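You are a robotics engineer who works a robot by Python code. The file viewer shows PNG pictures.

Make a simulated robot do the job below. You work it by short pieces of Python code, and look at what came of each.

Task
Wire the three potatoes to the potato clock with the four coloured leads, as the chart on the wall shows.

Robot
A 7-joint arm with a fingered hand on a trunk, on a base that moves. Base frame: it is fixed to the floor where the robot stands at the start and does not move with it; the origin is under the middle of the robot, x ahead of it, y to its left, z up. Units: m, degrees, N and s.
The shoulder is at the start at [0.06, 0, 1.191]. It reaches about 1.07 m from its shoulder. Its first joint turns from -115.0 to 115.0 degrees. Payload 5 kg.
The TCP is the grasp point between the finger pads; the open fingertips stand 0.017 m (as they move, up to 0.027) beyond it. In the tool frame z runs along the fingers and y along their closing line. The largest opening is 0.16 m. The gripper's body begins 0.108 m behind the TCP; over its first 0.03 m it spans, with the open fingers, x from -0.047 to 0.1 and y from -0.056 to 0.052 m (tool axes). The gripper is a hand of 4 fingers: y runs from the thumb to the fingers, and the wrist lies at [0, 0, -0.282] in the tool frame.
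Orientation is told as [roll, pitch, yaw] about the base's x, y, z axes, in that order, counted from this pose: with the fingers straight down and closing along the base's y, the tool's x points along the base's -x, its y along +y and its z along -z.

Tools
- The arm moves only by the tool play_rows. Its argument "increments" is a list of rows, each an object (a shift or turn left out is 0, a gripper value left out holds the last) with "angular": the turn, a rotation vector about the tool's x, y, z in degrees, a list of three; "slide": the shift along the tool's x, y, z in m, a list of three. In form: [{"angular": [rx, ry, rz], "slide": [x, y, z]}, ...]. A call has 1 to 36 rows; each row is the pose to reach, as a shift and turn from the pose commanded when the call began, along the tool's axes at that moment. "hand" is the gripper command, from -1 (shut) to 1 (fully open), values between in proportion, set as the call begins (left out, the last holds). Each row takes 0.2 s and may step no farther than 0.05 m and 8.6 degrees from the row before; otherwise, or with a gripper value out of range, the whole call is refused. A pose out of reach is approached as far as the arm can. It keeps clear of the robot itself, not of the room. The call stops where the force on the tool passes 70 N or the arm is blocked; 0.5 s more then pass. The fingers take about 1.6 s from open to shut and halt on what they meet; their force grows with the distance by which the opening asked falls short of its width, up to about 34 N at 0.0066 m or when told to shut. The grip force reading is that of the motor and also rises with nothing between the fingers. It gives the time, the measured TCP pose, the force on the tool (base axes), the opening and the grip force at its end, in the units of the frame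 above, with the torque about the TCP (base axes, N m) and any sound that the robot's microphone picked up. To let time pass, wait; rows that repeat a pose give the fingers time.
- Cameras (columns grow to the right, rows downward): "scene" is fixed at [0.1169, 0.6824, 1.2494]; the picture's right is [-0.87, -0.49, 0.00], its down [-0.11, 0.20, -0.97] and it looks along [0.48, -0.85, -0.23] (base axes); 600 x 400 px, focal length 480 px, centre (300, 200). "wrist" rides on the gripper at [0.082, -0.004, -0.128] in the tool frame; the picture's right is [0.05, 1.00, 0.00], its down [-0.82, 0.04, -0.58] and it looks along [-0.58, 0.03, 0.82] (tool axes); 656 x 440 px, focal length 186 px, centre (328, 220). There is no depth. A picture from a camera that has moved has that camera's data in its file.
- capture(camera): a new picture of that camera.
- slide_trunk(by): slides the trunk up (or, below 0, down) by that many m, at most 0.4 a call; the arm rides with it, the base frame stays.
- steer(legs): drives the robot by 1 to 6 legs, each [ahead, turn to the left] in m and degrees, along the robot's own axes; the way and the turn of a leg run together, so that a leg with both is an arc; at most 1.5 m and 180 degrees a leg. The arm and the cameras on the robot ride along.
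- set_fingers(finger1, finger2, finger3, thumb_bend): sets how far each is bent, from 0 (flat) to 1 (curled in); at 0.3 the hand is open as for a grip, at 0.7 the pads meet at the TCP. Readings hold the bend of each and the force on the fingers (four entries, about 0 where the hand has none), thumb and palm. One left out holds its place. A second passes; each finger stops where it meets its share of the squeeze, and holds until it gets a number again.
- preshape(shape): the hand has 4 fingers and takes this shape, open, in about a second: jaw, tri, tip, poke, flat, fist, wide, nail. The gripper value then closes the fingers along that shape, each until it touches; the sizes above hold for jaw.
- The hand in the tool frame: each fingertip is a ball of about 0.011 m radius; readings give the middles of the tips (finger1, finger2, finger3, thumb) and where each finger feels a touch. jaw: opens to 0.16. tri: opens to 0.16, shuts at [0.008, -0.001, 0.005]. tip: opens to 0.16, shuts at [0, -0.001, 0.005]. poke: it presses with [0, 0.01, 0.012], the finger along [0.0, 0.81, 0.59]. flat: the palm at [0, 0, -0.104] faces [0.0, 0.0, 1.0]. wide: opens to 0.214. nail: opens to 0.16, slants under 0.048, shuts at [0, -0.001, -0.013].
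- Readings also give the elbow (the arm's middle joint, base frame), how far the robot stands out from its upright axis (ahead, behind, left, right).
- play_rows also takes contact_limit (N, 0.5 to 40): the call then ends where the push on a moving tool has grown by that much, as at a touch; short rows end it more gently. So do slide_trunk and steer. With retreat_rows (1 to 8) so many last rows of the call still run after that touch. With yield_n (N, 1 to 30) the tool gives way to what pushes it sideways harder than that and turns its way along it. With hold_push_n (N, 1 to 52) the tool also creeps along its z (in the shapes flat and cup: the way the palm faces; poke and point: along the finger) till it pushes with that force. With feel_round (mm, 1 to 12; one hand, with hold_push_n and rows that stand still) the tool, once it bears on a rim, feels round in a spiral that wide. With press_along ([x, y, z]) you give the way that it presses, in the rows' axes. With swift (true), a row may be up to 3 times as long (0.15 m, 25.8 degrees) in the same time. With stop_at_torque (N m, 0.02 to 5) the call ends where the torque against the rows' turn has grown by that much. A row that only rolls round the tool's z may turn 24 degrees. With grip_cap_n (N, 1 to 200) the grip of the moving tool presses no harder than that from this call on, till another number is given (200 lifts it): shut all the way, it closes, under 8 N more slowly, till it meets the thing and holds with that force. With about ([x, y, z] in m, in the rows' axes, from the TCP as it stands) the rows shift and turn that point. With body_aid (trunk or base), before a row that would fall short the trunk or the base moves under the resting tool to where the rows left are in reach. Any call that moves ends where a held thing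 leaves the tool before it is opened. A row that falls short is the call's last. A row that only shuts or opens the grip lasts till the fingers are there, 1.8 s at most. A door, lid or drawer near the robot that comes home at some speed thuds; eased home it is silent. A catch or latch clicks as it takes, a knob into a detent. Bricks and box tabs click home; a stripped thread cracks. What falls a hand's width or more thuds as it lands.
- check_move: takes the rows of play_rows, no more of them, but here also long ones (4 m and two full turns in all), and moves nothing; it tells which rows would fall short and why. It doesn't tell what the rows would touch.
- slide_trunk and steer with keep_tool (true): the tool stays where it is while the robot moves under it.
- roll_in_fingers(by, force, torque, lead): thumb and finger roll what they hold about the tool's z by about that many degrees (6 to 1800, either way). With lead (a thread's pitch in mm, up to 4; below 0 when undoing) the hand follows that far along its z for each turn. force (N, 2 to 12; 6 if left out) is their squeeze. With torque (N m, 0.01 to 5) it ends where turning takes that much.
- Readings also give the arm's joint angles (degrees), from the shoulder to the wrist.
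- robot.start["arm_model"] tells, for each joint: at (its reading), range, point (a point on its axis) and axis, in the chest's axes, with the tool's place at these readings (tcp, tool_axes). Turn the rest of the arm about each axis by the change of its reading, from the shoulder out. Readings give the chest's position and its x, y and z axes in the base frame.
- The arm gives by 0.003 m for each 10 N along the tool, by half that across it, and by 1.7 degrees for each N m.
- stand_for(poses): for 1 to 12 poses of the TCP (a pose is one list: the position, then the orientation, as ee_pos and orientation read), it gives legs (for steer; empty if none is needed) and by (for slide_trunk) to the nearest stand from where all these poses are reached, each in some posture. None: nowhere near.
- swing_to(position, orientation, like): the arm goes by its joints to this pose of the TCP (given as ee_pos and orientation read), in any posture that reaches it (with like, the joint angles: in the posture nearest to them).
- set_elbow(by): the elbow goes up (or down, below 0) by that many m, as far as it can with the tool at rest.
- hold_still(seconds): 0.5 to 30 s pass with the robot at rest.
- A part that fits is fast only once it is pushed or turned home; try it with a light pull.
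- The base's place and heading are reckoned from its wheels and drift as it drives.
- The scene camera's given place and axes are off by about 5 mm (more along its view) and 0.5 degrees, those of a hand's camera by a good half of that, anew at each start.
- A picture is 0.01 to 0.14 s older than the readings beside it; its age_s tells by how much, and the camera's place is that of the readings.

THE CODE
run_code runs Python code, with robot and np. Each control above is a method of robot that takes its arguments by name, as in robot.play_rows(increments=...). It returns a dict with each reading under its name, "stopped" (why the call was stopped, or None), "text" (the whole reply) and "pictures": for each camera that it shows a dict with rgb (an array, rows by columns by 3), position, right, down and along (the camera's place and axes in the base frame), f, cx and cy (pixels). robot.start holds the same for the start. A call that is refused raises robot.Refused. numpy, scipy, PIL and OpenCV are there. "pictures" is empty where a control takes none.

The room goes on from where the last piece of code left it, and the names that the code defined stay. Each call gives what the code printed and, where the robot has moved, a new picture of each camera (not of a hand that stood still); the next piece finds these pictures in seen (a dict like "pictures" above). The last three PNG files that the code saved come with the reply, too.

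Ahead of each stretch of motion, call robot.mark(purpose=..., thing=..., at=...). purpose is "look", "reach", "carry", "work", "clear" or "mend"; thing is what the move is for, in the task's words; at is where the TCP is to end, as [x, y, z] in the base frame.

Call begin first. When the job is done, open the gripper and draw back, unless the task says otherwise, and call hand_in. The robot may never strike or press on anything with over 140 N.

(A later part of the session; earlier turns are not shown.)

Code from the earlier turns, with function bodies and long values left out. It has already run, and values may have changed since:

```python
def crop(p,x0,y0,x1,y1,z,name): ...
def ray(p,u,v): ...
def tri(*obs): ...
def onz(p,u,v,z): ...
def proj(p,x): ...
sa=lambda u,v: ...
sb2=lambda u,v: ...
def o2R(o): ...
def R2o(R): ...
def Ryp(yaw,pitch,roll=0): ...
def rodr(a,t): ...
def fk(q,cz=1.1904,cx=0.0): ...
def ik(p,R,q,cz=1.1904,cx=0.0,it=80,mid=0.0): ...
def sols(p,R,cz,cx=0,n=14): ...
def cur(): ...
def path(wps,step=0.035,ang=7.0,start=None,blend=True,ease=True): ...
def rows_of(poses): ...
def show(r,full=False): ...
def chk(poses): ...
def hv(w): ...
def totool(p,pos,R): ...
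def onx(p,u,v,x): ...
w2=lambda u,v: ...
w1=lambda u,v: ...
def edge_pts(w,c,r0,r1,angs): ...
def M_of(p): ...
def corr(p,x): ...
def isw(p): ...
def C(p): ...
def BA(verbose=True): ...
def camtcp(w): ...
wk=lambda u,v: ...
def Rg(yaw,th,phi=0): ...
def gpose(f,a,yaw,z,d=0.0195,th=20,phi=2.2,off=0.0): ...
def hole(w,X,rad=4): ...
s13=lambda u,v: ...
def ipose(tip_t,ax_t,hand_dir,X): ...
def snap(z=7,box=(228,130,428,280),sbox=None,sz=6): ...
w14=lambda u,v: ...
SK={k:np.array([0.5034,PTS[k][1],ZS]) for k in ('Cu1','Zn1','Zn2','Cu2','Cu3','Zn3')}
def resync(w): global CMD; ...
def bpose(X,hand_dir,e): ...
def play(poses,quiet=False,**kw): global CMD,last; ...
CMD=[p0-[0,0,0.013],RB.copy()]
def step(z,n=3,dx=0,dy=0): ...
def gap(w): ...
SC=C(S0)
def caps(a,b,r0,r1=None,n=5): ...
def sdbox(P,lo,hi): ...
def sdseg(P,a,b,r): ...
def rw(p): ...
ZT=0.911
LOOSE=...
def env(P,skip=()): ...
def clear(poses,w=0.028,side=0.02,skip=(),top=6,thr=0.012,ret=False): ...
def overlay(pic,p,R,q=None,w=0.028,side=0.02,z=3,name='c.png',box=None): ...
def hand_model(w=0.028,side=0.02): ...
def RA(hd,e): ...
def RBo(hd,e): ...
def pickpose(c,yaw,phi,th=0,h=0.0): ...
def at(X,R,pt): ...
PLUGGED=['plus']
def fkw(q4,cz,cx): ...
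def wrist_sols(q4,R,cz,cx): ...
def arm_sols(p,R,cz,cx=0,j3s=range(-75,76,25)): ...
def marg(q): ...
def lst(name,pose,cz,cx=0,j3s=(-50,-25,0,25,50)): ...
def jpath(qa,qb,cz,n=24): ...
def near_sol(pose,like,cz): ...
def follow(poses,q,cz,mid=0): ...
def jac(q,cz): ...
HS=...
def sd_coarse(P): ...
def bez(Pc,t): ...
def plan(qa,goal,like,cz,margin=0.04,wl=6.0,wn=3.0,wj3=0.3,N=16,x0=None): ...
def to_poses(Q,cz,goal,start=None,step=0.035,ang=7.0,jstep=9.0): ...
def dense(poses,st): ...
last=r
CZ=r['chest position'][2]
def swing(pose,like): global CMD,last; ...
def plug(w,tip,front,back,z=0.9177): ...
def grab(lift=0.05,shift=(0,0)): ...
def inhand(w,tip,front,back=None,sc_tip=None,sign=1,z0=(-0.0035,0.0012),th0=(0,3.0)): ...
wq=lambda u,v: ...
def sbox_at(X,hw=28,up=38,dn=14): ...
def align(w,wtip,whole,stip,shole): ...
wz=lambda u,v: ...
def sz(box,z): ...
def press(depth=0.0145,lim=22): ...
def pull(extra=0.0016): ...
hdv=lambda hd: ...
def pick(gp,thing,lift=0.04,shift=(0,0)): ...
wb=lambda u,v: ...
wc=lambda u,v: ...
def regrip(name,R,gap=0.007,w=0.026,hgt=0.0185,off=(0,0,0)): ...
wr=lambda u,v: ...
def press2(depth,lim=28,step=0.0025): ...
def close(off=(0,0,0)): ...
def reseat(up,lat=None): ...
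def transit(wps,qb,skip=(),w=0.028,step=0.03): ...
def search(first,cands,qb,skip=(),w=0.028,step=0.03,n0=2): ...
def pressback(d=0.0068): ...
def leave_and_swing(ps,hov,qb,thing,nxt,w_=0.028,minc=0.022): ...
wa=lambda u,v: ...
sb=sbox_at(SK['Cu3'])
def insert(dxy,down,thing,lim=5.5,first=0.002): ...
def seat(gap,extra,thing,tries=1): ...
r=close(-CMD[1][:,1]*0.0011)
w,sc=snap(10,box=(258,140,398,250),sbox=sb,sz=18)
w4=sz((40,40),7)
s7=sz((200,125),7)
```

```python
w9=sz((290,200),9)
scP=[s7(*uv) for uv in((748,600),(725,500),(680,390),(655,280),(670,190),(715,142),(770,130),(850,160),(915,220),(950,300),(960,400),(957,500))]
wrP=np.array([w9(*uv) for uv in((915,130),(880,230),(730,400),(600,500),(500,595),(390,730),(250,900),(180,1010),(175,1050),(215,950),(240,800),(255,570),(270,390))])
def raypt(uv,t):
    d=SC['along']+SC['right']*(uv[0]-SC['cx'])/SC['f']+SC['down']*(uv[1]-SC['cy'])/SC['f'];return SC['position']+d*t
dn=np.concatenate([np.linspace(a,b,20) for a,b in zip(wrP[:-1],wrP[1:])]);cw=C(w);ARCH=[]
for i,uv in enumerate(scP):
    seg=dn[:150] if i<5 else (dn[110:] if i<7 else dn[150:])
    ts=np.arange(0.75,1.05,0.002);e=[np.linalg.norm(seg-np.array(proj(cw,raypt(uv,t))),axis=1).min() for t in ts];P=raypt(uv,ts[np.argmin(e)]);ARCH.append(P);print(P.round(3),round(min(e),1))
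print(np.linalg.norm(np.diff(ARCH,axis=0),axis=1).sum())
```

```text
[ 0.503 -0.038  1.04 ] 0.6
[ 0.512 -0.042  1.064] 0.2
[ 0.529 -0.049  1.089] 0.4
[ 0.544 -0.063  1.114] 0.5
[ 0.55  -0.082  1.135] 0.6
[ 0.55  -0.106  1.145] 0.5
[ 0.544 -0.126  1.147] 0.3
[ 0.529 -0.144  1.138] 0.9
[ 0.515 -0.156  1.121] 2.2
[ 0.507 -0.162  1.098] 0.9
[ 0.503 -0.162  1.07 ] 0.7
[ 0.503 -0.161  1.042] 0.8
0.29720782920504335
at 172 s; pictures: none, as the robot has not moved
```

```python
CORDS={'blue':np.array(ARCH),
       'red':np.array([[0.5984,0.0113,1.04],[0.602,0.005,1.06],[0.62,-0.015,1.06],[0.645,-0.04,1.01],[0.68,-0.08,0.94],[0.708,-0.14,0.917]]),
       'yel':np.array([[0.5034,-0.0835,1.04],[0.515,-0.088,1.058],[0.55,-0.105,1.052],[0.575,-0.125,1.02],[0.59,-0.165,0.96],[0.64,-0.205,0.925]])}
_env0=env
def env(P,skip=()):
    D=_env0(P,skip)
    for k,c in CORDS.items():
        if k not in skip: D[k]=np.min([sdseg(P,a,b,0.003) for a,b in zip(c[:-1],c[1:])],axis=0)
    return D
ay=hdv(-53);bY=np.array([0.677,-0.240,0.9177]);fY=bY+ay*0.026
LOOSE['yF']=(bY-ay*0.008,fY+ay*0.0143);LOOSE['redR']=(np.array([0.7155,-0.2,0.9177]),np.array([0.712,-0.15,0.9177]))
LOOSE['blkR']=(np.array([0.777,-0.222,0.9177]),np.array([0.773,-0.172,0.9177]))
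for yaw in(-53,-43,-35,-25):
  for phi in(3,5.5):
    gp=pickpose(fY-ay*0.0165,yaw,phi);print(yaw,phi,end=': ');clear(gp,skip=('yF','table'),thr=0.03,top=6);print('   closed',end=' ');clear(gp,w=0.006,side=0.27,skip=('yF',),thr=0.02,top=7)
lst('yF',pickpose(fY-ay*0.0165,-38,5.5),CZ)
```

```text
-53 3: f3/wall 3mm@0  f2/redR 6mm@0  f2tip/redR 10mm@0  f3/blkR 10mm@0  f1/blkR 11mm@0  thumb/board 15mm@0
   closed f3/blkR -13mm@0  f1/table -11mm@0  f3/table -11mm@0  thumbtip/table 1mm@0  f2tip/table 2mm@0  thumb/table 7mm@0  f1/redR 7mm@0
-53 5.5: f3/wall 3mm@0  f2/redR 8mm@0  f2tip/redR 12mm@0  f3/blkR 14mm@0  f1/blkR 15mm@0  thumb/board 15mm@0
   closed f3/blkR -15mm@0  f1/table -6mm@0  f3/table -6mm@0  thumbtip/table 1mm@0  f2tip/table 3mm@0  thumb/table 6mm@0  f1/redR 8mm@0
-43 3: f2/redR 3mm@0  f3/blkR 4mm@0  f2tip/redR 5mm@0  f3/wall 12mm@0  f1/redR 18mm@0  thumb/board 23mm@0
   closed f1/table -11mm@0  f3/table -11mm@0  f3/blkR -9mm@0  f1/redR -6mm@0  thumbtip/table 1mm@0  f2tip/table 2mm@0  thumb/table 7mm@0
-43 5.5: f2/redR 6mm@0  f2tip/redR 8mm@0  f3/blkR 8mm@0  f3/wall 13mm@0  f1/redR 21mm@0  thumb/board 23mm@0
   closed f3/blkR -13mm@0  f1/table -6mm@0  f3/table -6mm@0  f1/redR -4mm@0  thumbtip/table 1mm@0  f2tip/table 3mm@0  thumb/table 6mm@0
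-35 3: f3/blkR 0mm@0  f2/redR 3mm@0  f2tip/redR 4mm@0  f1/redR 11mm@0  f1/red 14mm@0  f3/wall 22mm@0
   closed f1/redR -13mm@0  f1/table -11mm@0  f3/table -11mm@0  f3/blkR -4mm@0  f1/red 0mm@0  thumbtip/table 1mm@0  f2tip/table 2mm@0
-35 5.5: f3/blkR 5mm@0  f2/redR 6mm@0  f2tip/redR 7mm@0  f1/redR 15mm@0  f1/red 17mm@0  f3/wall 23mm@0
   closed f1/redR -15mm@0  f1/table -6mm@0  f3/table -6mm@0  f3/blkR -6mm@0  f1/red -1mm@0  thumbtip/table 1mm@0  f2tip/table 3mm@0
-25 3: f1/red -2mm@0  f2/redR 3mm@0  f2tip/redR 6mm@0  f1/redR 13mm@0  f3/blkR 13mm@0
   closed f1/table -11mm@0  f3/table -11mm@0  f1/redR -0mm@0  thumbtip/table 1mm@0  f1/red 1mm@0  f2tip/table 2mm@0  f3/blkR 6mm@0
-25 5.5: f1/red 2mm@0  f2/redR 6mm@0  f2tip/redR 8mm@0  f3/blkR 16mm@0  f1/redR 17mm@0
   closed f1/table -6mm@0  f3/table -6mm@0  f1/redR -2mm@0  f1/red -0mm@0  thumbtip/table 1mm@0  f2tip/table 3mm@0  f3/blkR 5mm@0
yF        [-3,83,-50,69,53,69,-130] [9,73,-25,69,29,53,-115] [24,70,0,69,-4,46,-94] [38,73,25,69,-41,49,-74] [51,83,50,69,-77,62,-63]
yF        [-3,83,-50,69,-90,-69,88] [9,73,-25,69,-123,-53,93] X[24,70,0,69,-160,-46,110] X[38,73,25,69,165,-49,132] [51,83,50,69,136,-62,150]
at 172 s; pictures: none, as the robot has not moved
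```

```python
print(HS.shape)
qn=np.array(last['joint angles']);R=CMD[1].copy();p0=CMD[0]-[0,0,0.0022]
gp=pickpose(fY-ay*0.0165,-43,5.5);hov=(gp[0]+[-0.006,0,0.05],gp[1])
qb=near_sol(hov,np.array([24,66,0,70,-4,44,-94.]),CZ);print(qb.round())
ret=path([(p0+hdv(226)*0.04+[0,0,0.014],R)],start=(p0,R),step=0.025)
q1=follow(dense(ret,(p0,R)),qn,CZ)[-1][0];print(q1.round())
for q in ([55,45,0,118,-72,-55,-62],[52,35,0,115,-62,-35,-66],[48,32,0,108,-50,-20,-72],[38,38,0,90,-28,20,-84],[30,48,0,78,-15,35,-90]):
    P=fk(np.array(q,float),CZ)[:2];print(q,P[0].round(3),P[1][:,2].round(2),'y',P[1][:,1].round(2),end=' ');clear(P,thr=0.06,top=3)
```

```text
(10, 4)
[ 24.  63.   0.  75.  -4.  47. -89.]
[ 57.  64.  -1. 111. -79. -88. -59.]
[55, 45, 0, 118, -72, -55, -62] [ 0.528 -0.309  1.072] [ 0.74  0.22 -0.64] y [-0.38  0.92 -0.12] thumb/mw 6mm@0  f3/blue 19mm@0  palm/mw 23mm@0
[52, 35, 0, 115, -62, -35, -66] [ 0.564 -0.427  1.156] [ 0.73 -0.16 -0.67] y [-0.07  0.95 -0.31] f2tip/mw 25mm@0  f2/mw 32mm@0  thumbtip/mw 40mm@0
[48, 32, 0, 108, -50, -20, -72] [ 0.6   -0.497  1.226] [ 0.68 -0.39 -0.62] y [ 0.17  0.91 -0.38] f1/mw 41mm@0
[38, 38, 0, 90, -28, 20, -84] [ 0.645 -0.498  1.213] [ 0.39 -0.45 -0.8 ] y [ 0.53  0.82 -0.2 ] f1/mw 55mm@0
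[30, 48, 0, 78, -15, 35, -90] [ 0.719 -0.398  1.143] [ 0.32 -0.25 -0.91] y [ 0.57  0.82 -0.02] f3/wall 2mm@0  thumbtip/mw 24mm@0  thumb/mw 29mm@0
at 172 s; pictures: none, as the robot has not moved
```

```python
_sd0=sd_coarse
BOXES=[([0.497,-0.168,0.9],[0.555,-0.03,1.152])]
def sd_coarse(P):
    return np.min([_sd0(P)]+[sdbox(P,a,b) for a,b in BOXES],0)
print(HS)
ret=path([(p0+hdv(226)*0.045+[0,0,0.016],R)],start=(p0,R),step=0.025)
q1=follow(dense(ret,(p0,R)),qn,CZ)[-1][0]
Q=plan(q1,hov,qb,CZ,margin=0.05,wn=1,wj3=1)
for q in Q[::14]: 
    P=fk(q,CZ)[:2];print(q.round(),P[0].round(3),P[1][:,2].round(2),end=' ');clear(P,thr=0.05,top=3)
```

```text
[[ 0.     -0.0505 -0.0232  0.0137]
 [-0.005  -0.07   -0.0595  0.0175]
 [ 0.     -0.0272 -0.0138  0.012 ]
 [ 0.03    0.124  -0.0148  0.011 ]
 [ 0.03    0.091  -0.048   0.0133]
 [-0.03    0.124  -0.0148  0.011 ]
 [-0.03    0.091  -0.048   0.0133]
 [ 0.094  -0.007  -0.137   0.015 ]
 [ 0.      0.     -0.14    0.062 ]
 [ 0.      0.     -0.282   0.06  ]]
[ 57.  64.  -1. 111. -79. -88. -59.] [ 0.479 -0.181  1.031] [ 0.66  0.68 -0.31] thumb/cZn3 22mm@0  thumbtip/cZn3 23mm@0  thumbtip/pCu3 33mm@0
[ 60.  54.   2. 120. -76. -80. -84.] [ 0.488 -0.195  1.077] [ 0.74  0.57 -0.37] f2tip/blue 33mm@0  f2tip/pCu3 37mm@0  thumbtip/blue 44mm@0
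[ 58.  42.   4. 128. -73. -66. -99.] [ 0.503 -0.203  1.108] [ 0.75  0.42 -0.51] f2tip/blue 31mm@0  f2/blue 41mm@0  f2tip/pCu3 50mm@0
[  53.   31.    5.  134.  -69.  -49. -107.] [ 0.511 -0.214  1.131] [ 0.72  0.23 -0.66] f2tip/blue 42mm@0  f2/blue 44mm@0
[  48.   20.    7.  137.  -64.  -30. -112.] [ 0.509 -0.23   1.155] [ 0.64  0.02 -0.76] clear
[  43.   13.    9.  138.  -58.  -10. -114.] [ 0.5   -0.247  1.182] [ 0.54 -0.18 -0.82] clear
[  39.    8.   11.  136.  -52.    9. -116.] [ 0.488 -0.256  1.207] [ 0.41 -0.31 -0.86] clear
[  37.    8.   13.  131.  -46.   26. -118.] [ 0.482 -0.252  1.225] [ 0.27 -0.35 -0.9 ] clear
[  36.   11.   16.  124.  -39.   40. -122.] [ 0.489 -0.238  1.231] [ 0.15 -0.3  -0.94] clear
[  38.   17.   18.  115.  -32.   50. -125.] [ 0.514 -0.22   1.226] [ 0.07 -0.17 -0.98] clear
[  40.   26.   20.  105.  -25.   57. -129.] [ 0.553 -0.212  1.208] [ 0.04 -0.   -1.  ] clear
[  42.   36.   20.   94.  -19.   61. -130.] [ 0.598 -0.221  1.174] [ 0.07  0.15 -0.99] f1/blue 49mm@0
[  42.   47.   18.   85.  -13.   60. -127.] [ 0.637 -0.242  1.119] [ 0.11  0.24 -0.96] clear
[  38.   56.   13.   78.   -9.   56. -117.] [ 0.662 -0.258  1.045] [ 0.12  0.24 -0.96] clear
[ 28.  63.   4.  75.  -5.  49. -97.] [ 0.674 -0.252  0.975] [ 0.08  0.13 -0.99] f3/wall 30mm@0
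at 172 s; pictures: none, as the robot has not moved
```

```python
def split(Q,ia,ib,hov,ret,skip=(),verbose=True):
    pa=fk(Q[ia],CZ)[:2]
    ps=ret[:-1]+to_poses(Q[:ia+1],CZ,pa,start=ret[-1]) if ret else to_poses(Q[:ia+1],CZ,pa,start=(p0,R))
    fo=follow(dense(ps,(p0,R)),qn,CZ);qa2=fo[-1][0]
    qB=Q[ib];pb=fk(qB,CZ)[:2];jp=jpath(qa2,qB,CZ)
    ps2=to_poses(Q[ib:],CZ,hov,start=pb) if ib<len(Q)-1 else []
    print(ia,ib,'rows',len(ps),qa2.round(),all(o for _,o in fo),'| swing to',qB.round());clear(ps[2:],thr=0.04,top=3);clear(jp,thr=0.06,top=3)
    print('   ',np.array([pp for pp,_ in jp[::4]]).round(3).tolist())
    if ps2:
        fo2=follow(dense(ps2,pb),qB,CZ);print('   rows',len(ps2),fo2[-1][0].round(),all(o for _,o in fo2),end=' ');clear(ps2,thr=0.04,top=3)
    return ps,pb,qB,ps2
for ia,ib in((56,126),(56,154),(56,170),(62,170),(62,200),(45,160)):
    split(Q,ia,ib,hov,ret)
```

```text
56 126 rows 12 [  30.   21.  -12.  137.  -63.  -36. -106.] True | swing to [  38.   17.   18.  115.  -32.   50. -125.]
f2tip/blue 31mm@4  f2tip/pCu3 36mm@1  f2/blue 40mm@5
f3/blue 31mm@16
    [[0.509, -0.23, 1.155], [0.527, -0.273, 1.162], [0.534, -0.299, 1.173], [0.533, -0.306, 1.185], [0.528, -0.293, 1.197], [0.52, -0.258, 1.211]]
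   rows 13 [ 26.  63.   4.  75.  -9.  47. -86.] True f3/wall 19mm@12
56 154 rows 12 [  30.   21.  -12.  137.  -63.  -36. -106.] True | swing to [  42.   36.   20.   94.  -19.   61. -130.]
f2tip/blue 31mm@4  f2tip/pCu3 36mm@1  f2/blue 40mm@5
f1/blue 11mm@20  f3/blue 37mm@4  f3/pCu3 54mm@4
    [[0.509, -0.23, 1.155], [0.539, -0.297, 1.152], [0.555, -0.337, 1.15], [0.563, -0.347, 1.147], [0.571, -0.324, 1.146], [0.584, -0.273, 1.154]]
   rows 9 [ 26.  63.   3.  75.  -9.  47. -87.] True f3/wall 19mm@8
56 170 rows 12 [  30.   21.  -12.  137.  -63.  -36. -106.] True | swing to [  42.   48.   18.   84.  -13.   60. -126.]
f2tip/blue 31mm@4  f2tip/pCu3 36mm@1  f2/blue 40mm@5
thumb/mw 4mm@15  thumbtip/mw 7mm@15  f3/blue 37mm@3
    [[0.509, -0.23, 1.155], [0.545, -0.308, 1.143], [0.566, -0.355, 1.131], [0.58, -0.368, 1.114], [0.595, -0.346, 1.098], [0.617, -0.295, 1.095]]
   rows 7 [ 25.  63.   2.  75.  -7.  47. -87.] True f3/wall 19mm@6
62 170 rows 13 [  27.   17.  -13.  138.  -63.  -27. -106.] True | swing to [  42.   48.   18.   84.  -13.   60. -126.]
f2tip/blue 31mm@4  f2tip/pCu3 36mm@1  f2/blue 40mm@5
thumb/mw 17mm@15  thumbtip/mw 20mm@15  f3/blue 38mm@4
    [[0.506, -0.238, 1.166], [0.538, -0.307, 1.157], [0.559, -0.347, 1.144], [0.575, -0.357, 1.125], [0.592, -0.335, 1.106], [0.616, -0.289, 1.099]]
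   rows 7 [ 25.  63.   2.  75.  -7.  47. -87.] True f3/wall 19mm@6
62 200 rows 13 [  27.   17.  -13.  138.  -63.  -27. -106.] True | swing to [ 24.  63.   0.  75.  -5.  47. -89.]
f2tip/blue 31mm@4  f2tip/pCu3 36mm@1  f2/blue 40mm@5
thumb/mw -12mm@15  thumbtip/mw -7mm@12  f3/wall 19mm@23
    [[0.506, -0.238, 1.166], [0.549, -0.308, 1.146], [0.582, -0.351, 1.118], [0.608, -0.362, 1.08], [0.631, -0.344, 1.034], [0.656, -0.296, 0.99]]
45 160 rows 11 [  37.   28.  -10.  135.  -64.  -53. -104.] True | swing to [  42.   41.   20.   90.  -16.   61. -129.]
f2tip/blue 31mm@4  f2tip/pCu3 37mm@1  thumbtip/blue 40mm@0
thumbtip/mw 10mm@13  thumb/mw 16mm@15  f1/blue 24mm@21
    [[0.512, -0.217, 1.136], [0.552, -0.301, 1.124], [0.573, -0.357, 1.119], [0.582, -0.375, 1.115], [0.588, -0.352, 1.115], [0.601, -0.292, 1.127]]
   rows 8 [ 26.  63.   3.  75.  -8.  47. -87.] True f3/wall 19mm@7
at 172 s; pictures: none, as the robot has not moved
```

```python
def split2(Q,ia,ibs,j3s,hov,ret):
    pa=fk(Q[ia],CZ)[:2];ps=ret[:-1]+to_poses(Q[:ia+1],CZ,pa,start=ret[-1])
    qa2=follow(dense(ps,(p0,R)),qn,CZ)[-1][0];print('rows',len(ps),qa2.round());out={}
    for ib in ibs:
        pb=fk(Q[ib],CZ)[:2];ps2=to_poses(Q[ib:],CZ,hov,start=pb)
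        for j3 in j3s:
            like=Q[ib].copy();like[2]=j3;o=[q for q in arm_sols(*pb,CZ,0,[j3]) if q[5]*Q[ib][5]>0]
            if not o: continue
            qB=min(o,key=lambda q:np.abs(q-like).sum());jp=jpath(qa2,qB,CZ,n=16);c=clear(jp,ret=True)[0]
            fo2=follow(dense(ps2,pb),qB,CZ);L=sum(np.linalg.norm(b[0]-a[0]) for a,b in zip(jp[:-1],jp[1:]))
            print(ib,qB.round(),c[0],'%.3f'%c[1][0],'L %.2f ymin %.2f'%(L,min(p[1] for p,_ in jp)),'->',len(ps2),fo2[-1][0].round(),all(o for _,o in fo2));out[ib,j3]=(ps,pb,qB,ps2)
    return out
opt=split2(Q,62,(112,126,140),(-15,-5,8),hov,ret)
```

```text
rows 13 [  27.   17.  -13.  138.  -63.  -27. -106.]
112 [   8.   11.  -15.  124.  -28.   37. -130.] ('f3', 'blue') 0.055 L 0.14 ymin -0.30 -> 14 [  13.   65.  -17.   75.   17.   51. -104.] True
112 [  17.   10.   -5.  124.  -32.   38. -127.] ('f3', 'blue') 0.052 L 0.14 ymin -0.29 -> 14 [ 17.  64. -11.  75.  10.  49. -98.] True
112 [  29.   10.    8.  124.  -36.   39. -124.] ('f3', 'blue') 0.049 L 0.13 ymin -0.29 -> 14 [ 23.  63.  -2.  75.  -1.  47. -91.] True
126 [   9.   16.  -15.  115.  -17.   48. -137.] ('f3', 'blue') 0.045 L 0.19 ymin -0.32 -> 13 [  12.   65.  -19.   75.   19.   51. -105.] True
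126 [  17.   16.   -5.  115.  -22.   49. -133.] ('f3', 'blue') 0.043 L 0.18 ymin -0.31 -> 13 [  16.   64.  -12.   75.   11.   49. -100.] True
126 [  29.   16.    8.  115.  -27.   50. -129.] ('f3', 'blue') 0.039 L 0.17 ymin -0.31 -> 13 [ 22.  63.  -3.  75.   0.  47. -92.] True
140 [  12.   25.  -15.  105.   -6.   57. -144.] ('f3', 'blue') 0.030 L 0.25 ymin -0.34 -> 11 [  11.   66.  -21.   75.   22.   52. -107.] True
140 [  20.   24.   -5.  105.  -11.   57. -140.] ('f3', 'blue') 0.029 L 0.23 ymin -0.34 -> 11 [  15.   64.  -14.   75.   14.   50. -101.] True
140 [  30.   25.    8.  105.  -18.   57. -134.] ('f3', 'blue') 0.026 L 0.22 ymin -0.33 -> 11 [ 21.  64.  -5.  75.   2.  48. -93.] True
at 172 s; pictures: none, as the robot has not moved
```

```python
ps,pb,qB,ps2=opt[112,8]
def go3(ps,pb,qB,ps2,thing,nxt,w_=0.028,minc=0.028):
    robot.mark(purpose='clear',thing=thing,at=[float(v) for v in ps[-1][0]])
    r=play([(p0,R)]*2+ps,hand=hv(w_),quiet=True);print(r['stopped'],r.get('heard'),r['joint angles'])
    if r['stopped']: return r
    jp=jpath(np.array(r['joint angles']),qB,CZ);clear(jp,thr=0.05,top=3)
    if clear(jp,ret=True)[0][1][0]<minc: return r
    robot.mark(purpose='reach',thing=nxt,at=[float(v) for v in ps2[-1][0]]);r=swing(pb,qB)
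    if r['stopped']: return r
    return play(ps2)
r=go3(ps,pb,qB,ps2,'blue lead plug in Cu3','yellow lead, far plug')
w,sc=snap()
```

```text
None None [25.9, 17.3, -12.9, 138.8, -59.3, -27.3, -109.5]
f3/blue 49mm@12
stopped: None
clock 178.6; ee_pos [0.4889, -0.2375, 1.2322]; orientation [-19.3, -1.6, 22.6]; wrist_force [0.1, -0.2, -0.1]; moment [0.0, 0.01, -0.02]; gripper_width 0.0287; grasp_force 0.0; bend [0.02, 0.68, 0.02, 0.53]; finger forces [0.0, 0.0, 0.0, 0.0, 0.1, 0.0]; fingertips [[0.0297, 0.1243, -0.0151], [0.0005, 0.0251, -0.0127], [-0.0296, 0.1237, -0.0131], [-0.0001, -0.027, -0.0137]]; joint angles [27.2, 10.4, 5.7, 124.3, -35.3, 38.5, -124.0]
stopped: None
clock 181.9; ee_pos [0.6775, -0.2456, 0.9612]; orientation [5.8, -0.1, -42.9]; wrist_force [-0.1, 0.1, 0.3]; moment [0.01, 0.0, -0.02]; gripper_width 0.0287; grasp_force 0.0; bend [0.02, 0.68, 0.02, 0.53]; finger forces [0.0, 0.0, 0.0, 0.1, 0.1, 0.0]; fingertips [[0.0297, 0.1243, -0.0151], [0.0005, 0.0251, -0.0127], [-0.0296, 0.1237, -0.0131], [-0.0001, -0.027, -0.0137]]; joint angles [23.2, 63.6, -1.1, 74.8, -2.2, 46.6, -90.5]
   joints allow a turn about the tool's z of [310.0, -110.0]
wrist box (228, 130, 428, 280) 7 scene box (216, 155, 356, 275) 6 camtcp [ 0.6787 -0.2471  0.9605] cmd [ 0.678  -0.2462  0.9615]
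at 182 s; pictures: scene, wrist, a.png, b.png
```

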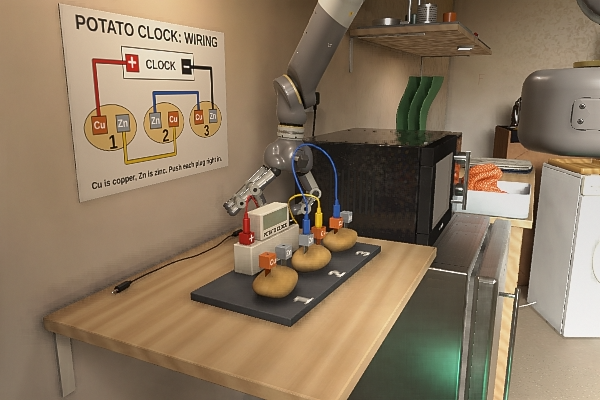

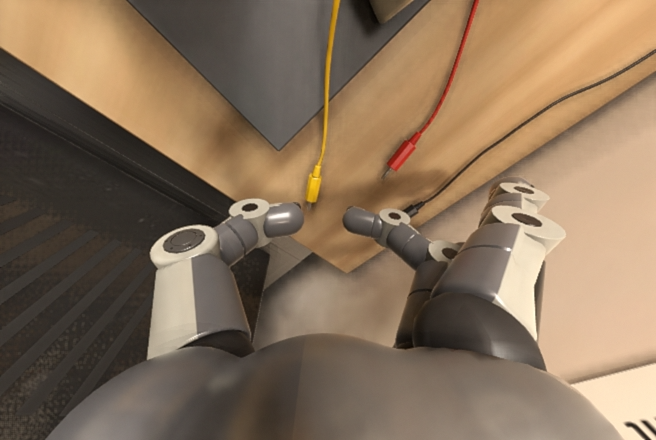

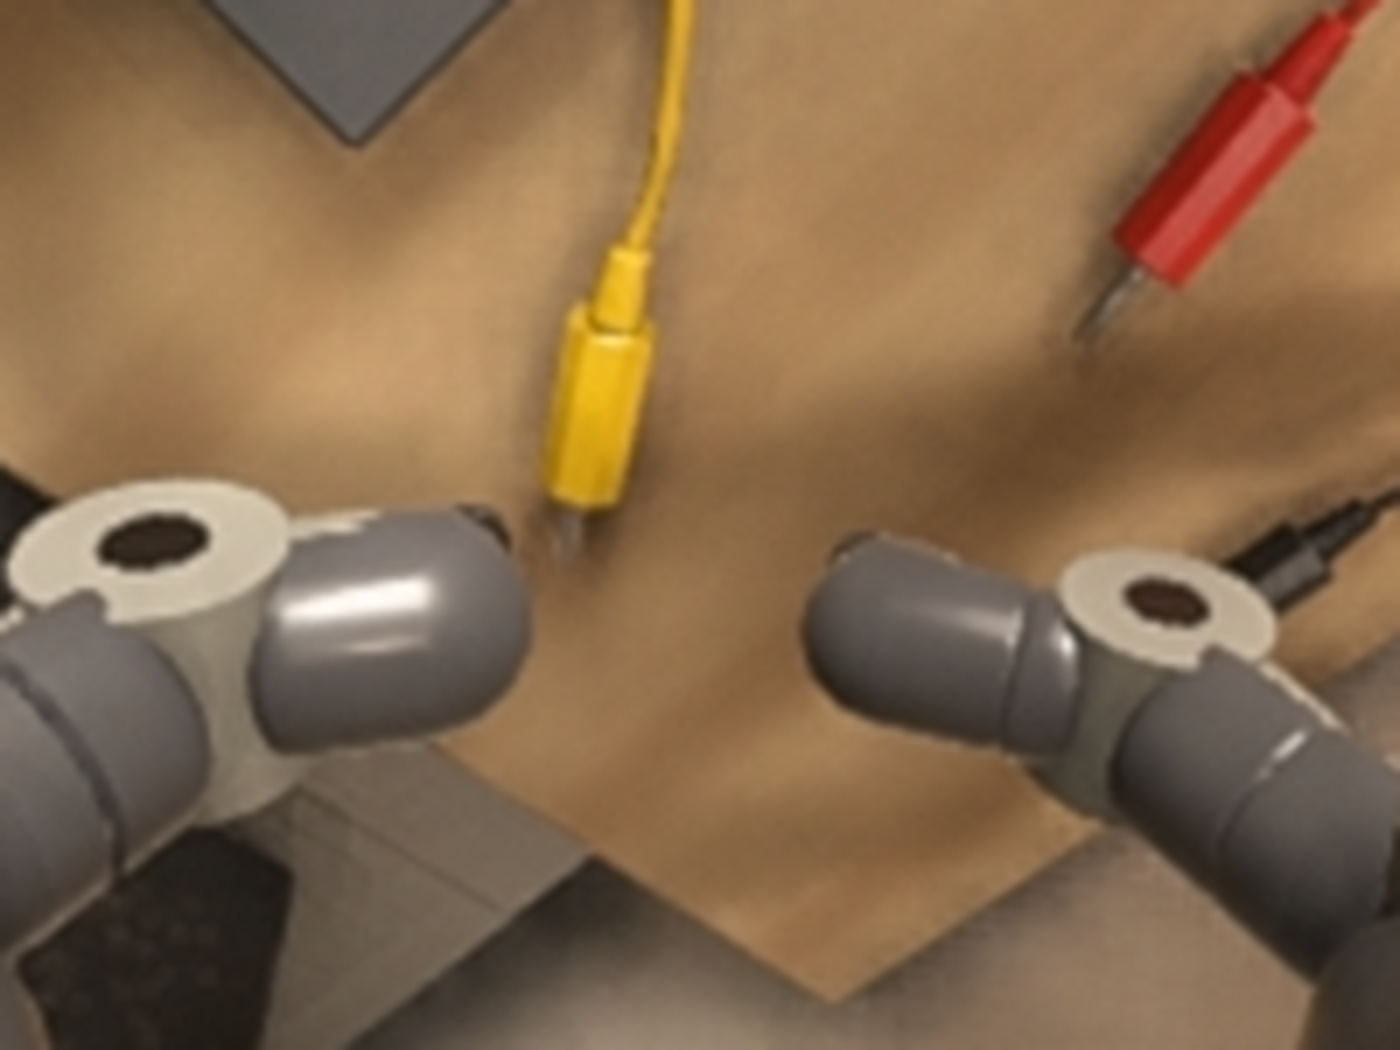

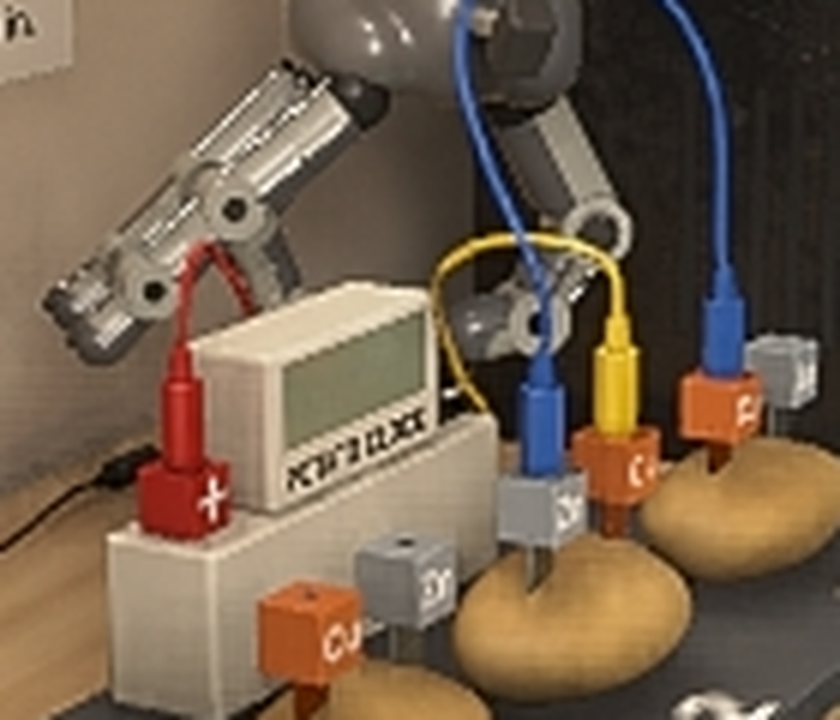

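```python
t_,f_,b_,a_,yaw=plug(w,wk(565,558),wk(582,483),wk(614,320))
tR,fR,bR,aR,yawR=plug(w,wk(1078,342),wk(1148,262),wk(1280,95))
bK=onz(C(w),*wk(1308,552),0.9177);eK=onz(C(w),*wk(1368,512),0.9177);print('black back',bK,eK)
print('wall foot',[onz(C(w),*uv,ZT).round(4) for uv in((347,273),(385,250),(500,158),(640,68))])
LOOSE['redR']=(tR,bR-aR*0.008);aK=(bK-eK)/np.linalg.norm(bK-eK);LOOSE['blkR']=(bK+np.array([0.003,-0.04,0]),eK)
CORDS['red']=np.array([[0.5984,0.0113,1.04],[0.602,0.005,1.06],[0.62,-0.015,1.06],[0.645,-0.04,1.01],[0.68,-0.08,0.94],onz(C(w),445,90,0.915),onz(C(w),420,133,0.917)])
for y_ in(-53,-48,-43,-38,-30):
    gp=pickpose(f_-a_*0.0165,y_,5.5);print(y_,end=': ');clear(gp,skip=('yF','table'),thr=0.03,top=6);print('   half',end=' ');clear(gp,w=0.006,side=0.12,skip=('yF','table'),thr=0.02,top=7)
```

```text
tip [ 0.69   -0.2736  0.9177] front [ 0.6823 -0.2628  0.9177] back [ 0.6667 -0.2425  0.9177] pin 0.0133 body 0.0256 yawA 126.8
tip [ 0.714  -0.1955  0.9177] front [ 0.7103 -0.182   0.9177] back [ 0.7022 -0.158   0.9177] pin 0.0140 body 0.0254 yawA 107.4
black back [ 0.7727 -0.1853  0.9177] [ 0.7725 -0.1746  0.9177]
wall foot [array([ 0.814 , -0.3121,  0.911 ]), array([ 0.8138, -0.2456,  0.911 ]), array([ 0.7841, -0.0889,  0.911 ]), array([0.7835, 0.0249, 0.911 ])]
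-53: f3/blkR 8mm@0  f2/redR 14mm@0  f3/wall 14mm@0  thumb/board 14mm@0  thumbtip/board 16mm@0  f2tip/redR 17mm@0
   half f3/blkR -4mm@0  thumb/board 10mm@0  f1/blkR 17mm@0  thumbtip/board 17mm@0  f2/redR 20mm@0
-48: f3/blkR 6mm@0  f2/redR 12mm@0  f2tip/redR 15mm@0  thumb/board 18mm@0  f3/wall 18mm@0  thumbtip/board 19mm@0
   half f3/blkR -6mm@0  thumb/board 14mm@0  f1/redR 17mm@0  f2/redR 19mm@0  thumbtip/board 19mm@0
-43: f3/blkR 4mm@0  f2/redR 12mm@0  f2tip/redR 14mm@0  thumb/board 22mm@0  thumbtip/board 22mm@0  f1/redR 22mm@0
   half f3/blkR -6mm@0  f1/redR 12mm@0  f1/red 17mm@0  thumb/board 17mm@0  f2/redR 19mm@0
-38: f3/blkR 3mm@0  f2/redR 12mm@0  f2tip/redR 13mm@0  f1/redR 17mm@0  f1/red 21mm@0  thumbtip/board 24mm@0
   half f3/blkR -4mm@0  f1/redR 6mm@0  f1/red 9mm@0  f2/redR 19mm@0
-30: f3/blkR 12mm@0  f2/redR 12mm@0  f1/red 14mm@0  f1/redR 14mm@0  f2tip/redR 14mm@0  thumbtip/board 28mm@0
   half f1/redR 1mm@0  f1/red 1mm@0  f3/blkR 5mm@0  f2/redR 19mm@0
at 182 s; pictures: none, as the robot has not moved
```

```python
gp=pickpose(f_-a_*0.0165,-51,5.5)
r=pick(gp,'yellow lead, far plug',lift=0.05,shift=(-0.008,0.008))
w,sc=snap(14,box=(278,165,378,255))
```

```text
down stopped in row 3: the force on the tool changed by as much as was asked; the commanded pose now lies on the row's line, as far along as the tool got [0.6739, -0.2499, 0.9133] [-0.7, -0.5, 1.6]
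stopped: None
clock 186.9; ee_pos [0.6744, -0.2496, 0.9128]; orientation [5.6, 0.0, -51.0]; wrist_force [-0.4, 0.8, 2.2]; moment [0.04, -0.02, 0.0]; gripper_width 0.0065; grasp_force 4.9; bend [0.14, 0.74, 0.13, 0.59]; finger forces [0.0, 4.1, 0.3, 0.1, 3.9, 0.0]; fingertips [[0.0294, 0.1089, -0.0041], [0.0002, 0.0118, -0.0117], [-0.0301, 0.1121, -0.0048], [-0.0003, -0.0173, -0.013]]; joint angles [22.7, 68.6, -2.3, 73.0, 1.1, 42.3, -83.1]
   touch [None, [0.0006, 0.0044, -0.0087], [-0.025, 0.105, 0.0001], [0.0004, -0.0071, -0.009]]
   joints allow a turn about the tool's z of [300.0, -120.0]
stopped: None
clock 188.6; ee_pos [0.6661, -0.2411, 0.9599]; orientation [5.5, 0.0, -51.0]; wrist_force [-1.0, 0.1, 0.0]; moment [-0.03, -0.03, -0.06]; gripper_width 0.003; grasp_force 15.8; bend [0.19, 0.74, 0.18, 0.59]; finger forces [0.0, 11.9, 0.1, 0.1, 12.2, 0.1]; fingertips [[0.0301, 0.1048, 0.0002], [-0.0003, 0.0116, -0.0105], [-0.0305, 0.1054, -0.0009], [-0.0009, -0.0163, -0.0131]]; joint angles [22.2, 61.7, -2.4, 79.1, 0.4, 43.2, -82.7]
   touch [None, [-0.0003, 0.0037, -0.0032], None, [0.0002, -0.008, -0.0023]]
   joints allow a turn about the tool's z of [300.0, -120.0]
wrist box (278, 165, 378, 255) 14 scene box (219, 156, 359, 276) 6 camtcp [ 0.6672 -0.2424  0.9606] cmd [ 0.6664 -0.2416  0.9628]
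at 189 s; pictures: scene, wrist, a.png, b.png
```

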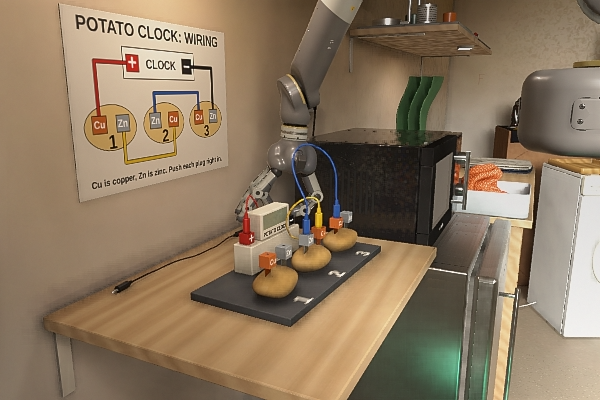

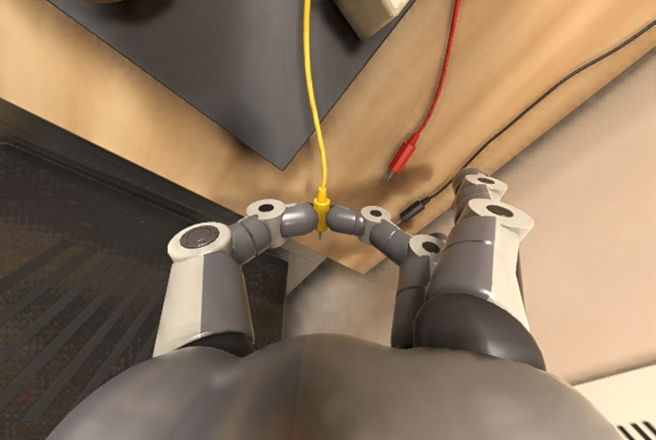

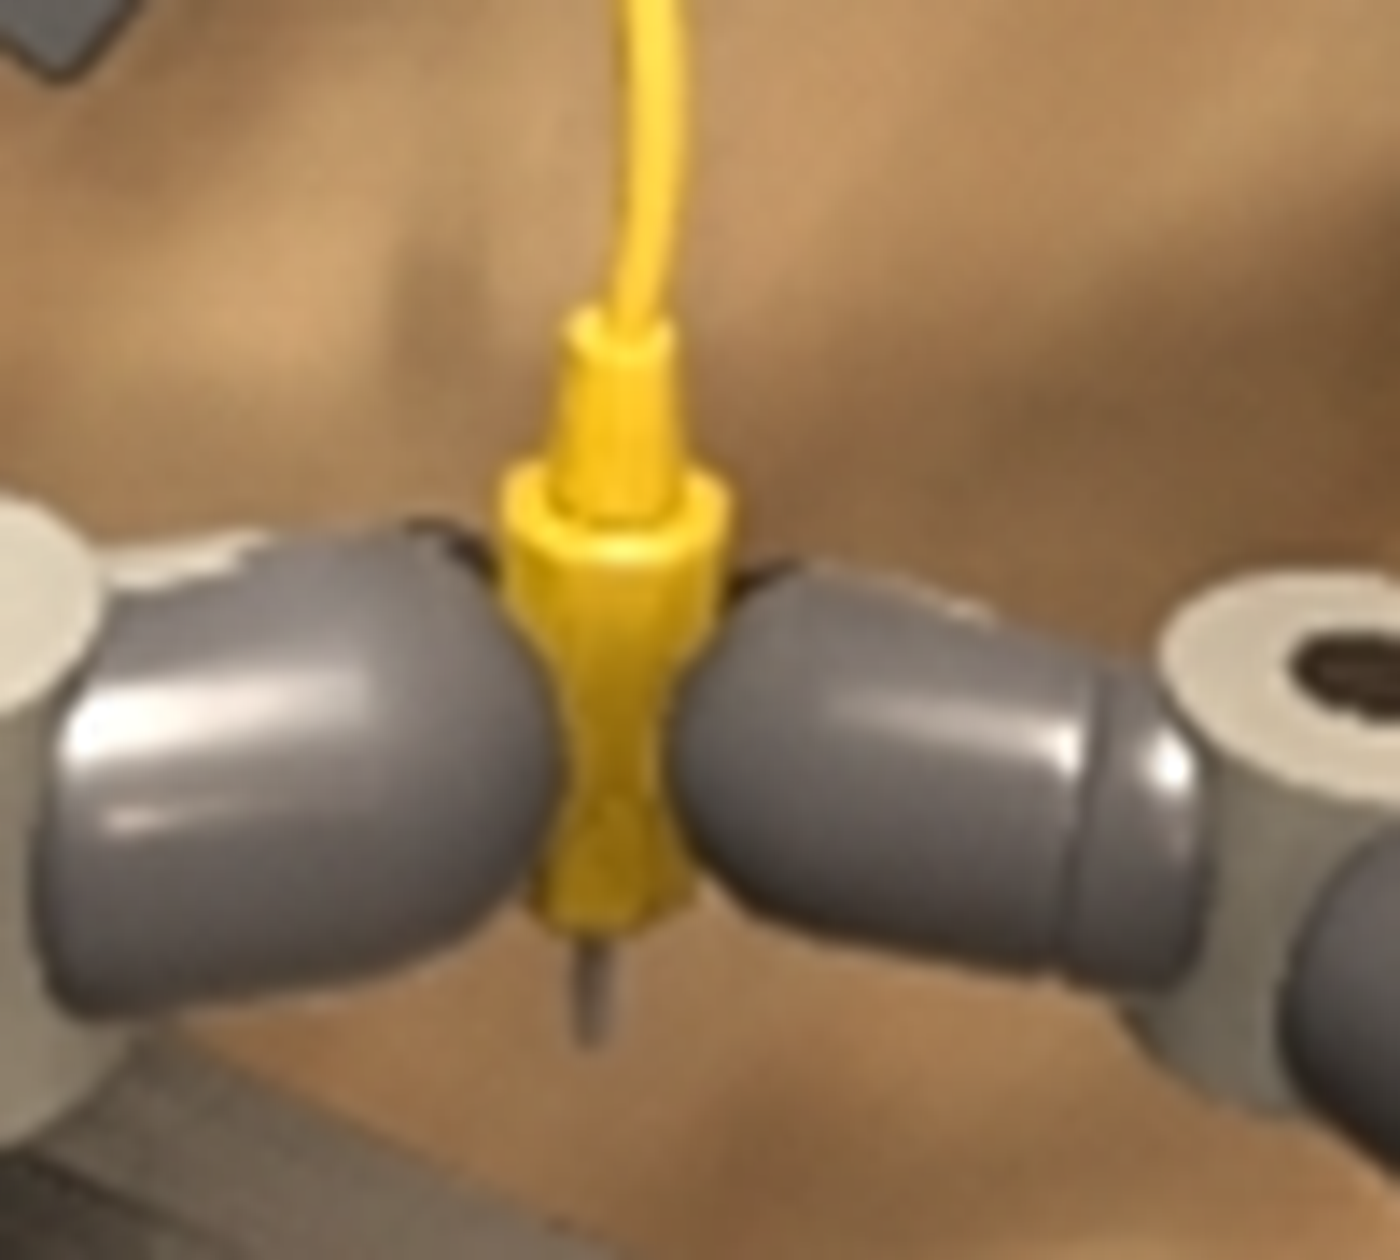

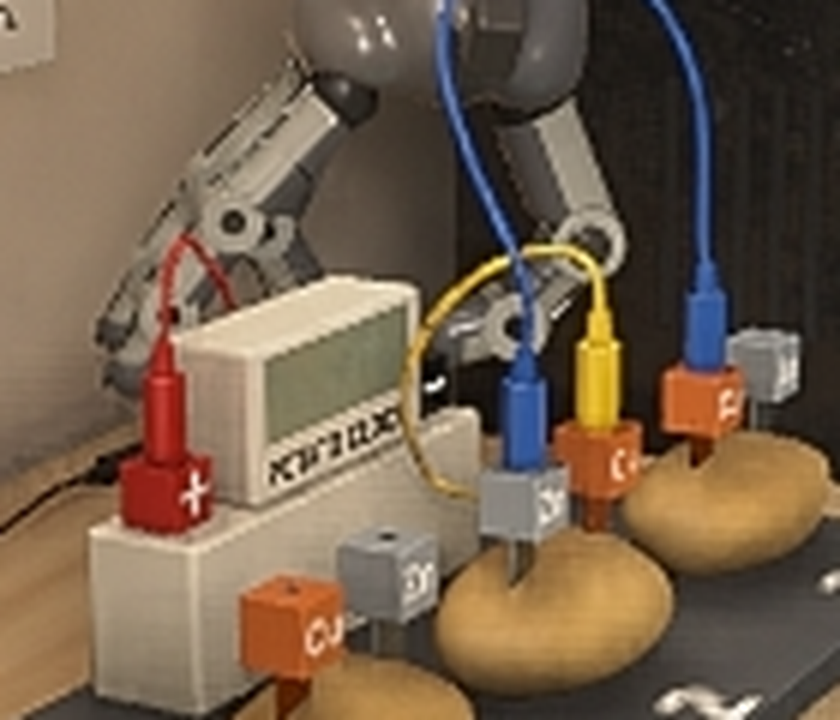

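```python
TIP,ax=inhand(w,wb(590,1050),wb(605,872),wb(615,555),sign=-1,z0=(-0.0032,0.001))
LOOSE.pop('yF',None);CORDS.pop('yel',None)
Z1=at(SK['Zn1']+[0,0,0.008],RBo(130,3),TIP)
st=tuple(CMD);qn=np.array(last['joint angles'])
wps=[(np.array([0.655,-0.215,1.09]),Rg(-38,0,3)),(np.array([0.645,-0.09,1.155]),Rg(15,10)),(np.array([0.60,0.045,1.15]),Rg(72,38)),(np.array([0.52,0.065,1.10]),Rg(118,70)),(Z1[0]+[0,0.003,0.022],RBo(129,5)),Z1]
ps=path(wps,step=0.032);clear(ps,w=0.006,side=0.27,thr=0.04,top=10)
fo=follow(dense(ps,st),qn,CZ)
for q,ok in fo[::8]+[fo[-1]]: print(q.round(),ok)
print(len(ps),max(np.linalg.norm(pp+RR@[0.02,0,0]-[0.5034,-0.0835,1.038]) for pp,RR in ps))
chk(ps)
```

```text
front [-0.0149 -0.0018 -0.0032] tip [-0.0292 -0.002  -0.0031] theta 0.1 skew -0.8 res [ 0.4  0.1 -0.5 -0.1  0.4  0.   0.   0.  -0.3]
thumb/cCu1 20mm@33  thumbtip/cZn1 26mm@33  thumbtip/cCu1 27mm@33  f2tip/cZn1 28mm@33  thumb/cZn1 30mm@33  f2/cZn1 34mm@33
[ 22.  60.  -2.  80.  -0.  45. -84.] True
[ 20.  49.  -2.  85.  -7.  53. -90.] True
[  17.   45.    0.   84.  -15.   62. -103.] True
[  14.   44.    3.   83.  -23.   69. -116.] True
[  10.   43.    6.   82.  -31.   77. -129.] True
[   2.   44.    5.   82.  -42.   83. -137.] True
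[  -7.   46.    5.   83.  -51.   88. -144.] True
[ -15.   47.    5.   85.  -60.   91. -152.] True
[ -25.   46.    3.   96.  -72.   87. -145.] True
[ -35.   48.    1.  107.  -85.   84. -135.] True
[ -45.   55.   -3.  116.  -98.   86. -125.] True
[ -53.   73.   -8.  115. -109.   93. -111.] True
[ -53.   73.   -8.  115. -109.   93. -111.] True
34 0.211921223044004
would fall short: row 32, 33, 34 (row 32: joint 4 at its end (1 is at the shoulder); short by 0.007 m and 130.0 degrees; another posture of the arm reaches the last pose; with body_aid the robot looks for a place from which the rows are in reach)
fingertips at the last pose, as now bent (base frame): [[0.425, -0.031, 1.065], [0.488, 0.038, 1.035], [0.423, -0.028, 1.005], [0.509, 0.058, 1.035]]
at 189 s; pictures: scene, wrist
```

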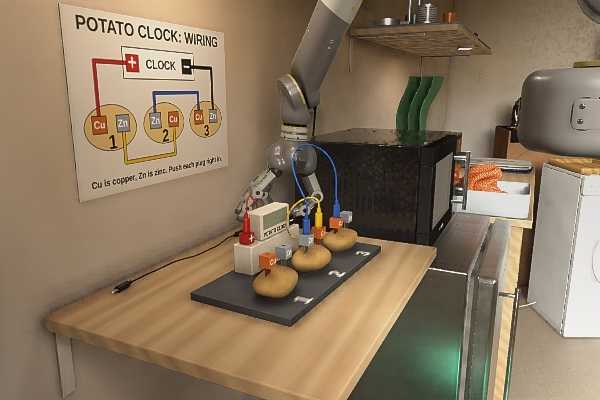

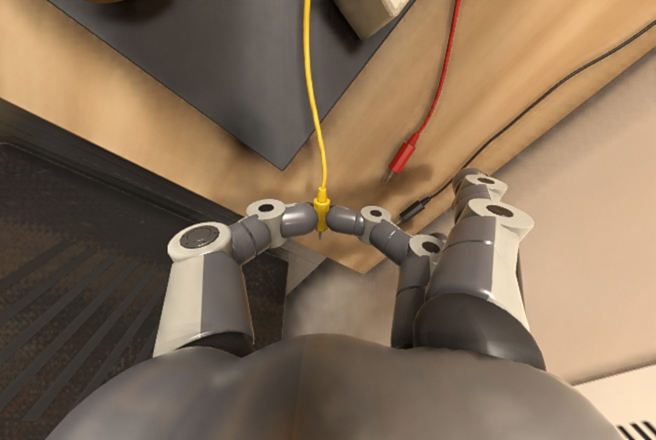

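```python
_rows0=rows_of
def rows_of(poses,*a,**k):
    rr=_rows0(poses,*a,**k);prev=np.zeros(3)
    for r_ in rr:
        v=np.array(r_['angular'],float);n=np.linalg.norm(v)
        if n>90:
            v2=v/n*(n-360)
            if np.linalg.norm(v2-prev)<np.linalg.norm(v-prev): v=v2
        r_['angular']=[float(x) for x in v];prev=v
    return rr
print([np.round(r_['angular']).tolist() for r_ in rows_of(ps)[-6:]])
chk(ps)
```

```text
[[93.0, 18.0, -139.0], [100.0, 17.0, -142.0], [109.0, 13.0, -140.0], [118.0, 9.0, -137.0], [125.0, 6.0, -135.0], [127.0, 5.0, -134.0]]
every row is in reach
fingertips at the last pose, as now bent (base frame): [[0.425, -0.031, 1.065], [0.488, 0.038, 1.035], [0.423, -0.028, 1.005], [0.509, 0.058, 1.035]]
at 189 s; pictures: scene, wrist
```

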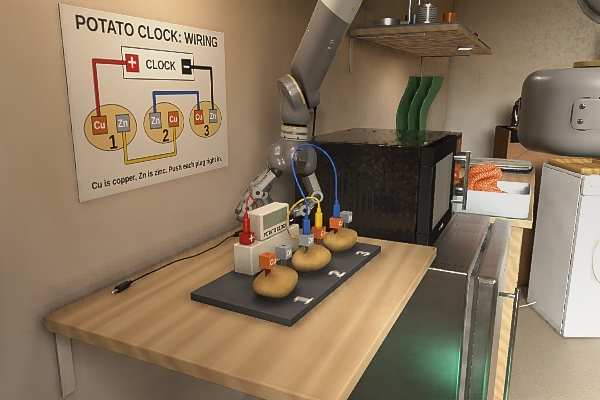

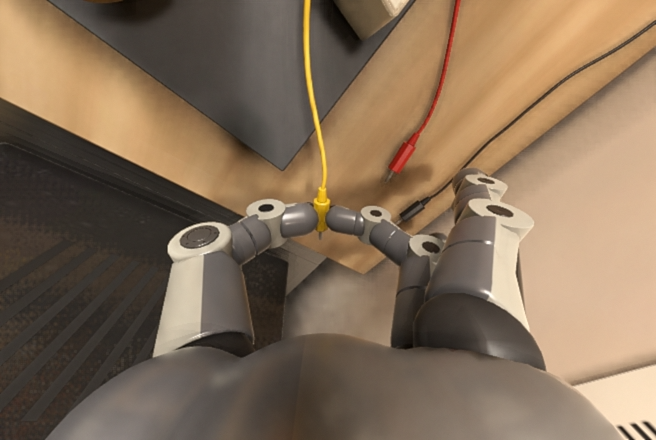

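```python
wps[0]=(np.array([0.655,-0.22,1.105]),Rg(-36,0,3))
ps=path(wps,step=0.032);print(len(ps))
robot.mark(purpose='carry',thing='yellow lead, far plug to Zn1',at=[float(v) for v in Z1[0]])
try: r=play(ps)
except robot.Refused as e:
    print('refused',e)
sb=sbox_at(SK['Zn1'])
w,sc=snap(14,box=(278,190,378,280),sbox=sb,sz=8)
```

```text
34
stopped: stopped in row 15: the arm was blocked (forearm on something outside); the commanded pose is now the measured one
clock 192.7; ee_pos [0.6308, -0.095, 1.1368]; orientation [-0.3, 10.8, 15.0]; wrist_force [0.6, 0.2, -0.1]; moment [-0.03, 0.03, 0.01]; gripper_width 0.0023; grasp_force 20.5; bend [0.26, 0.74, 0.27, 0.6]; finger forces [0.0, 16.4, 0.0, 0.1, 17.1, 0.0]; fingertips [[0.0301, 0.0946, 0.0051], [-0.0003, 0.0116, -0.0105], [-0.0305, 0.0954, 0.0041], [-0.0009, -0.0163, -0.0131]]; joint angles [11.2, 43.3, 5.9, 85.1, -29.5, 73.0, -127.0]
   touch [None, [0.0002, 0.0046, -0.0032], None, [0.0, -0.0082, -0.0027]]
   joints allow a turn about the tool's z of [360.0, -50.0]
   the forearm leant on something, up to 36 N 
   hardest press of base, trunk or arm so far 33 N
   stops so far 1
   stopped in row 15 the arm was blocked (forearm on something outside); the commanded pose is now the measured one
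wrist box (278, 190, 378, 280) 14 scene box (255, 207, 311, 259) 8 camtcp [ 0.6325 -0.0959  1.1376] cmd [ 0.6308 -0.095   1.1368]
at 193 s; hardest press of base, trunk or arm so far: 33 N; pictures: scene, wrist, a.png, b.png
```

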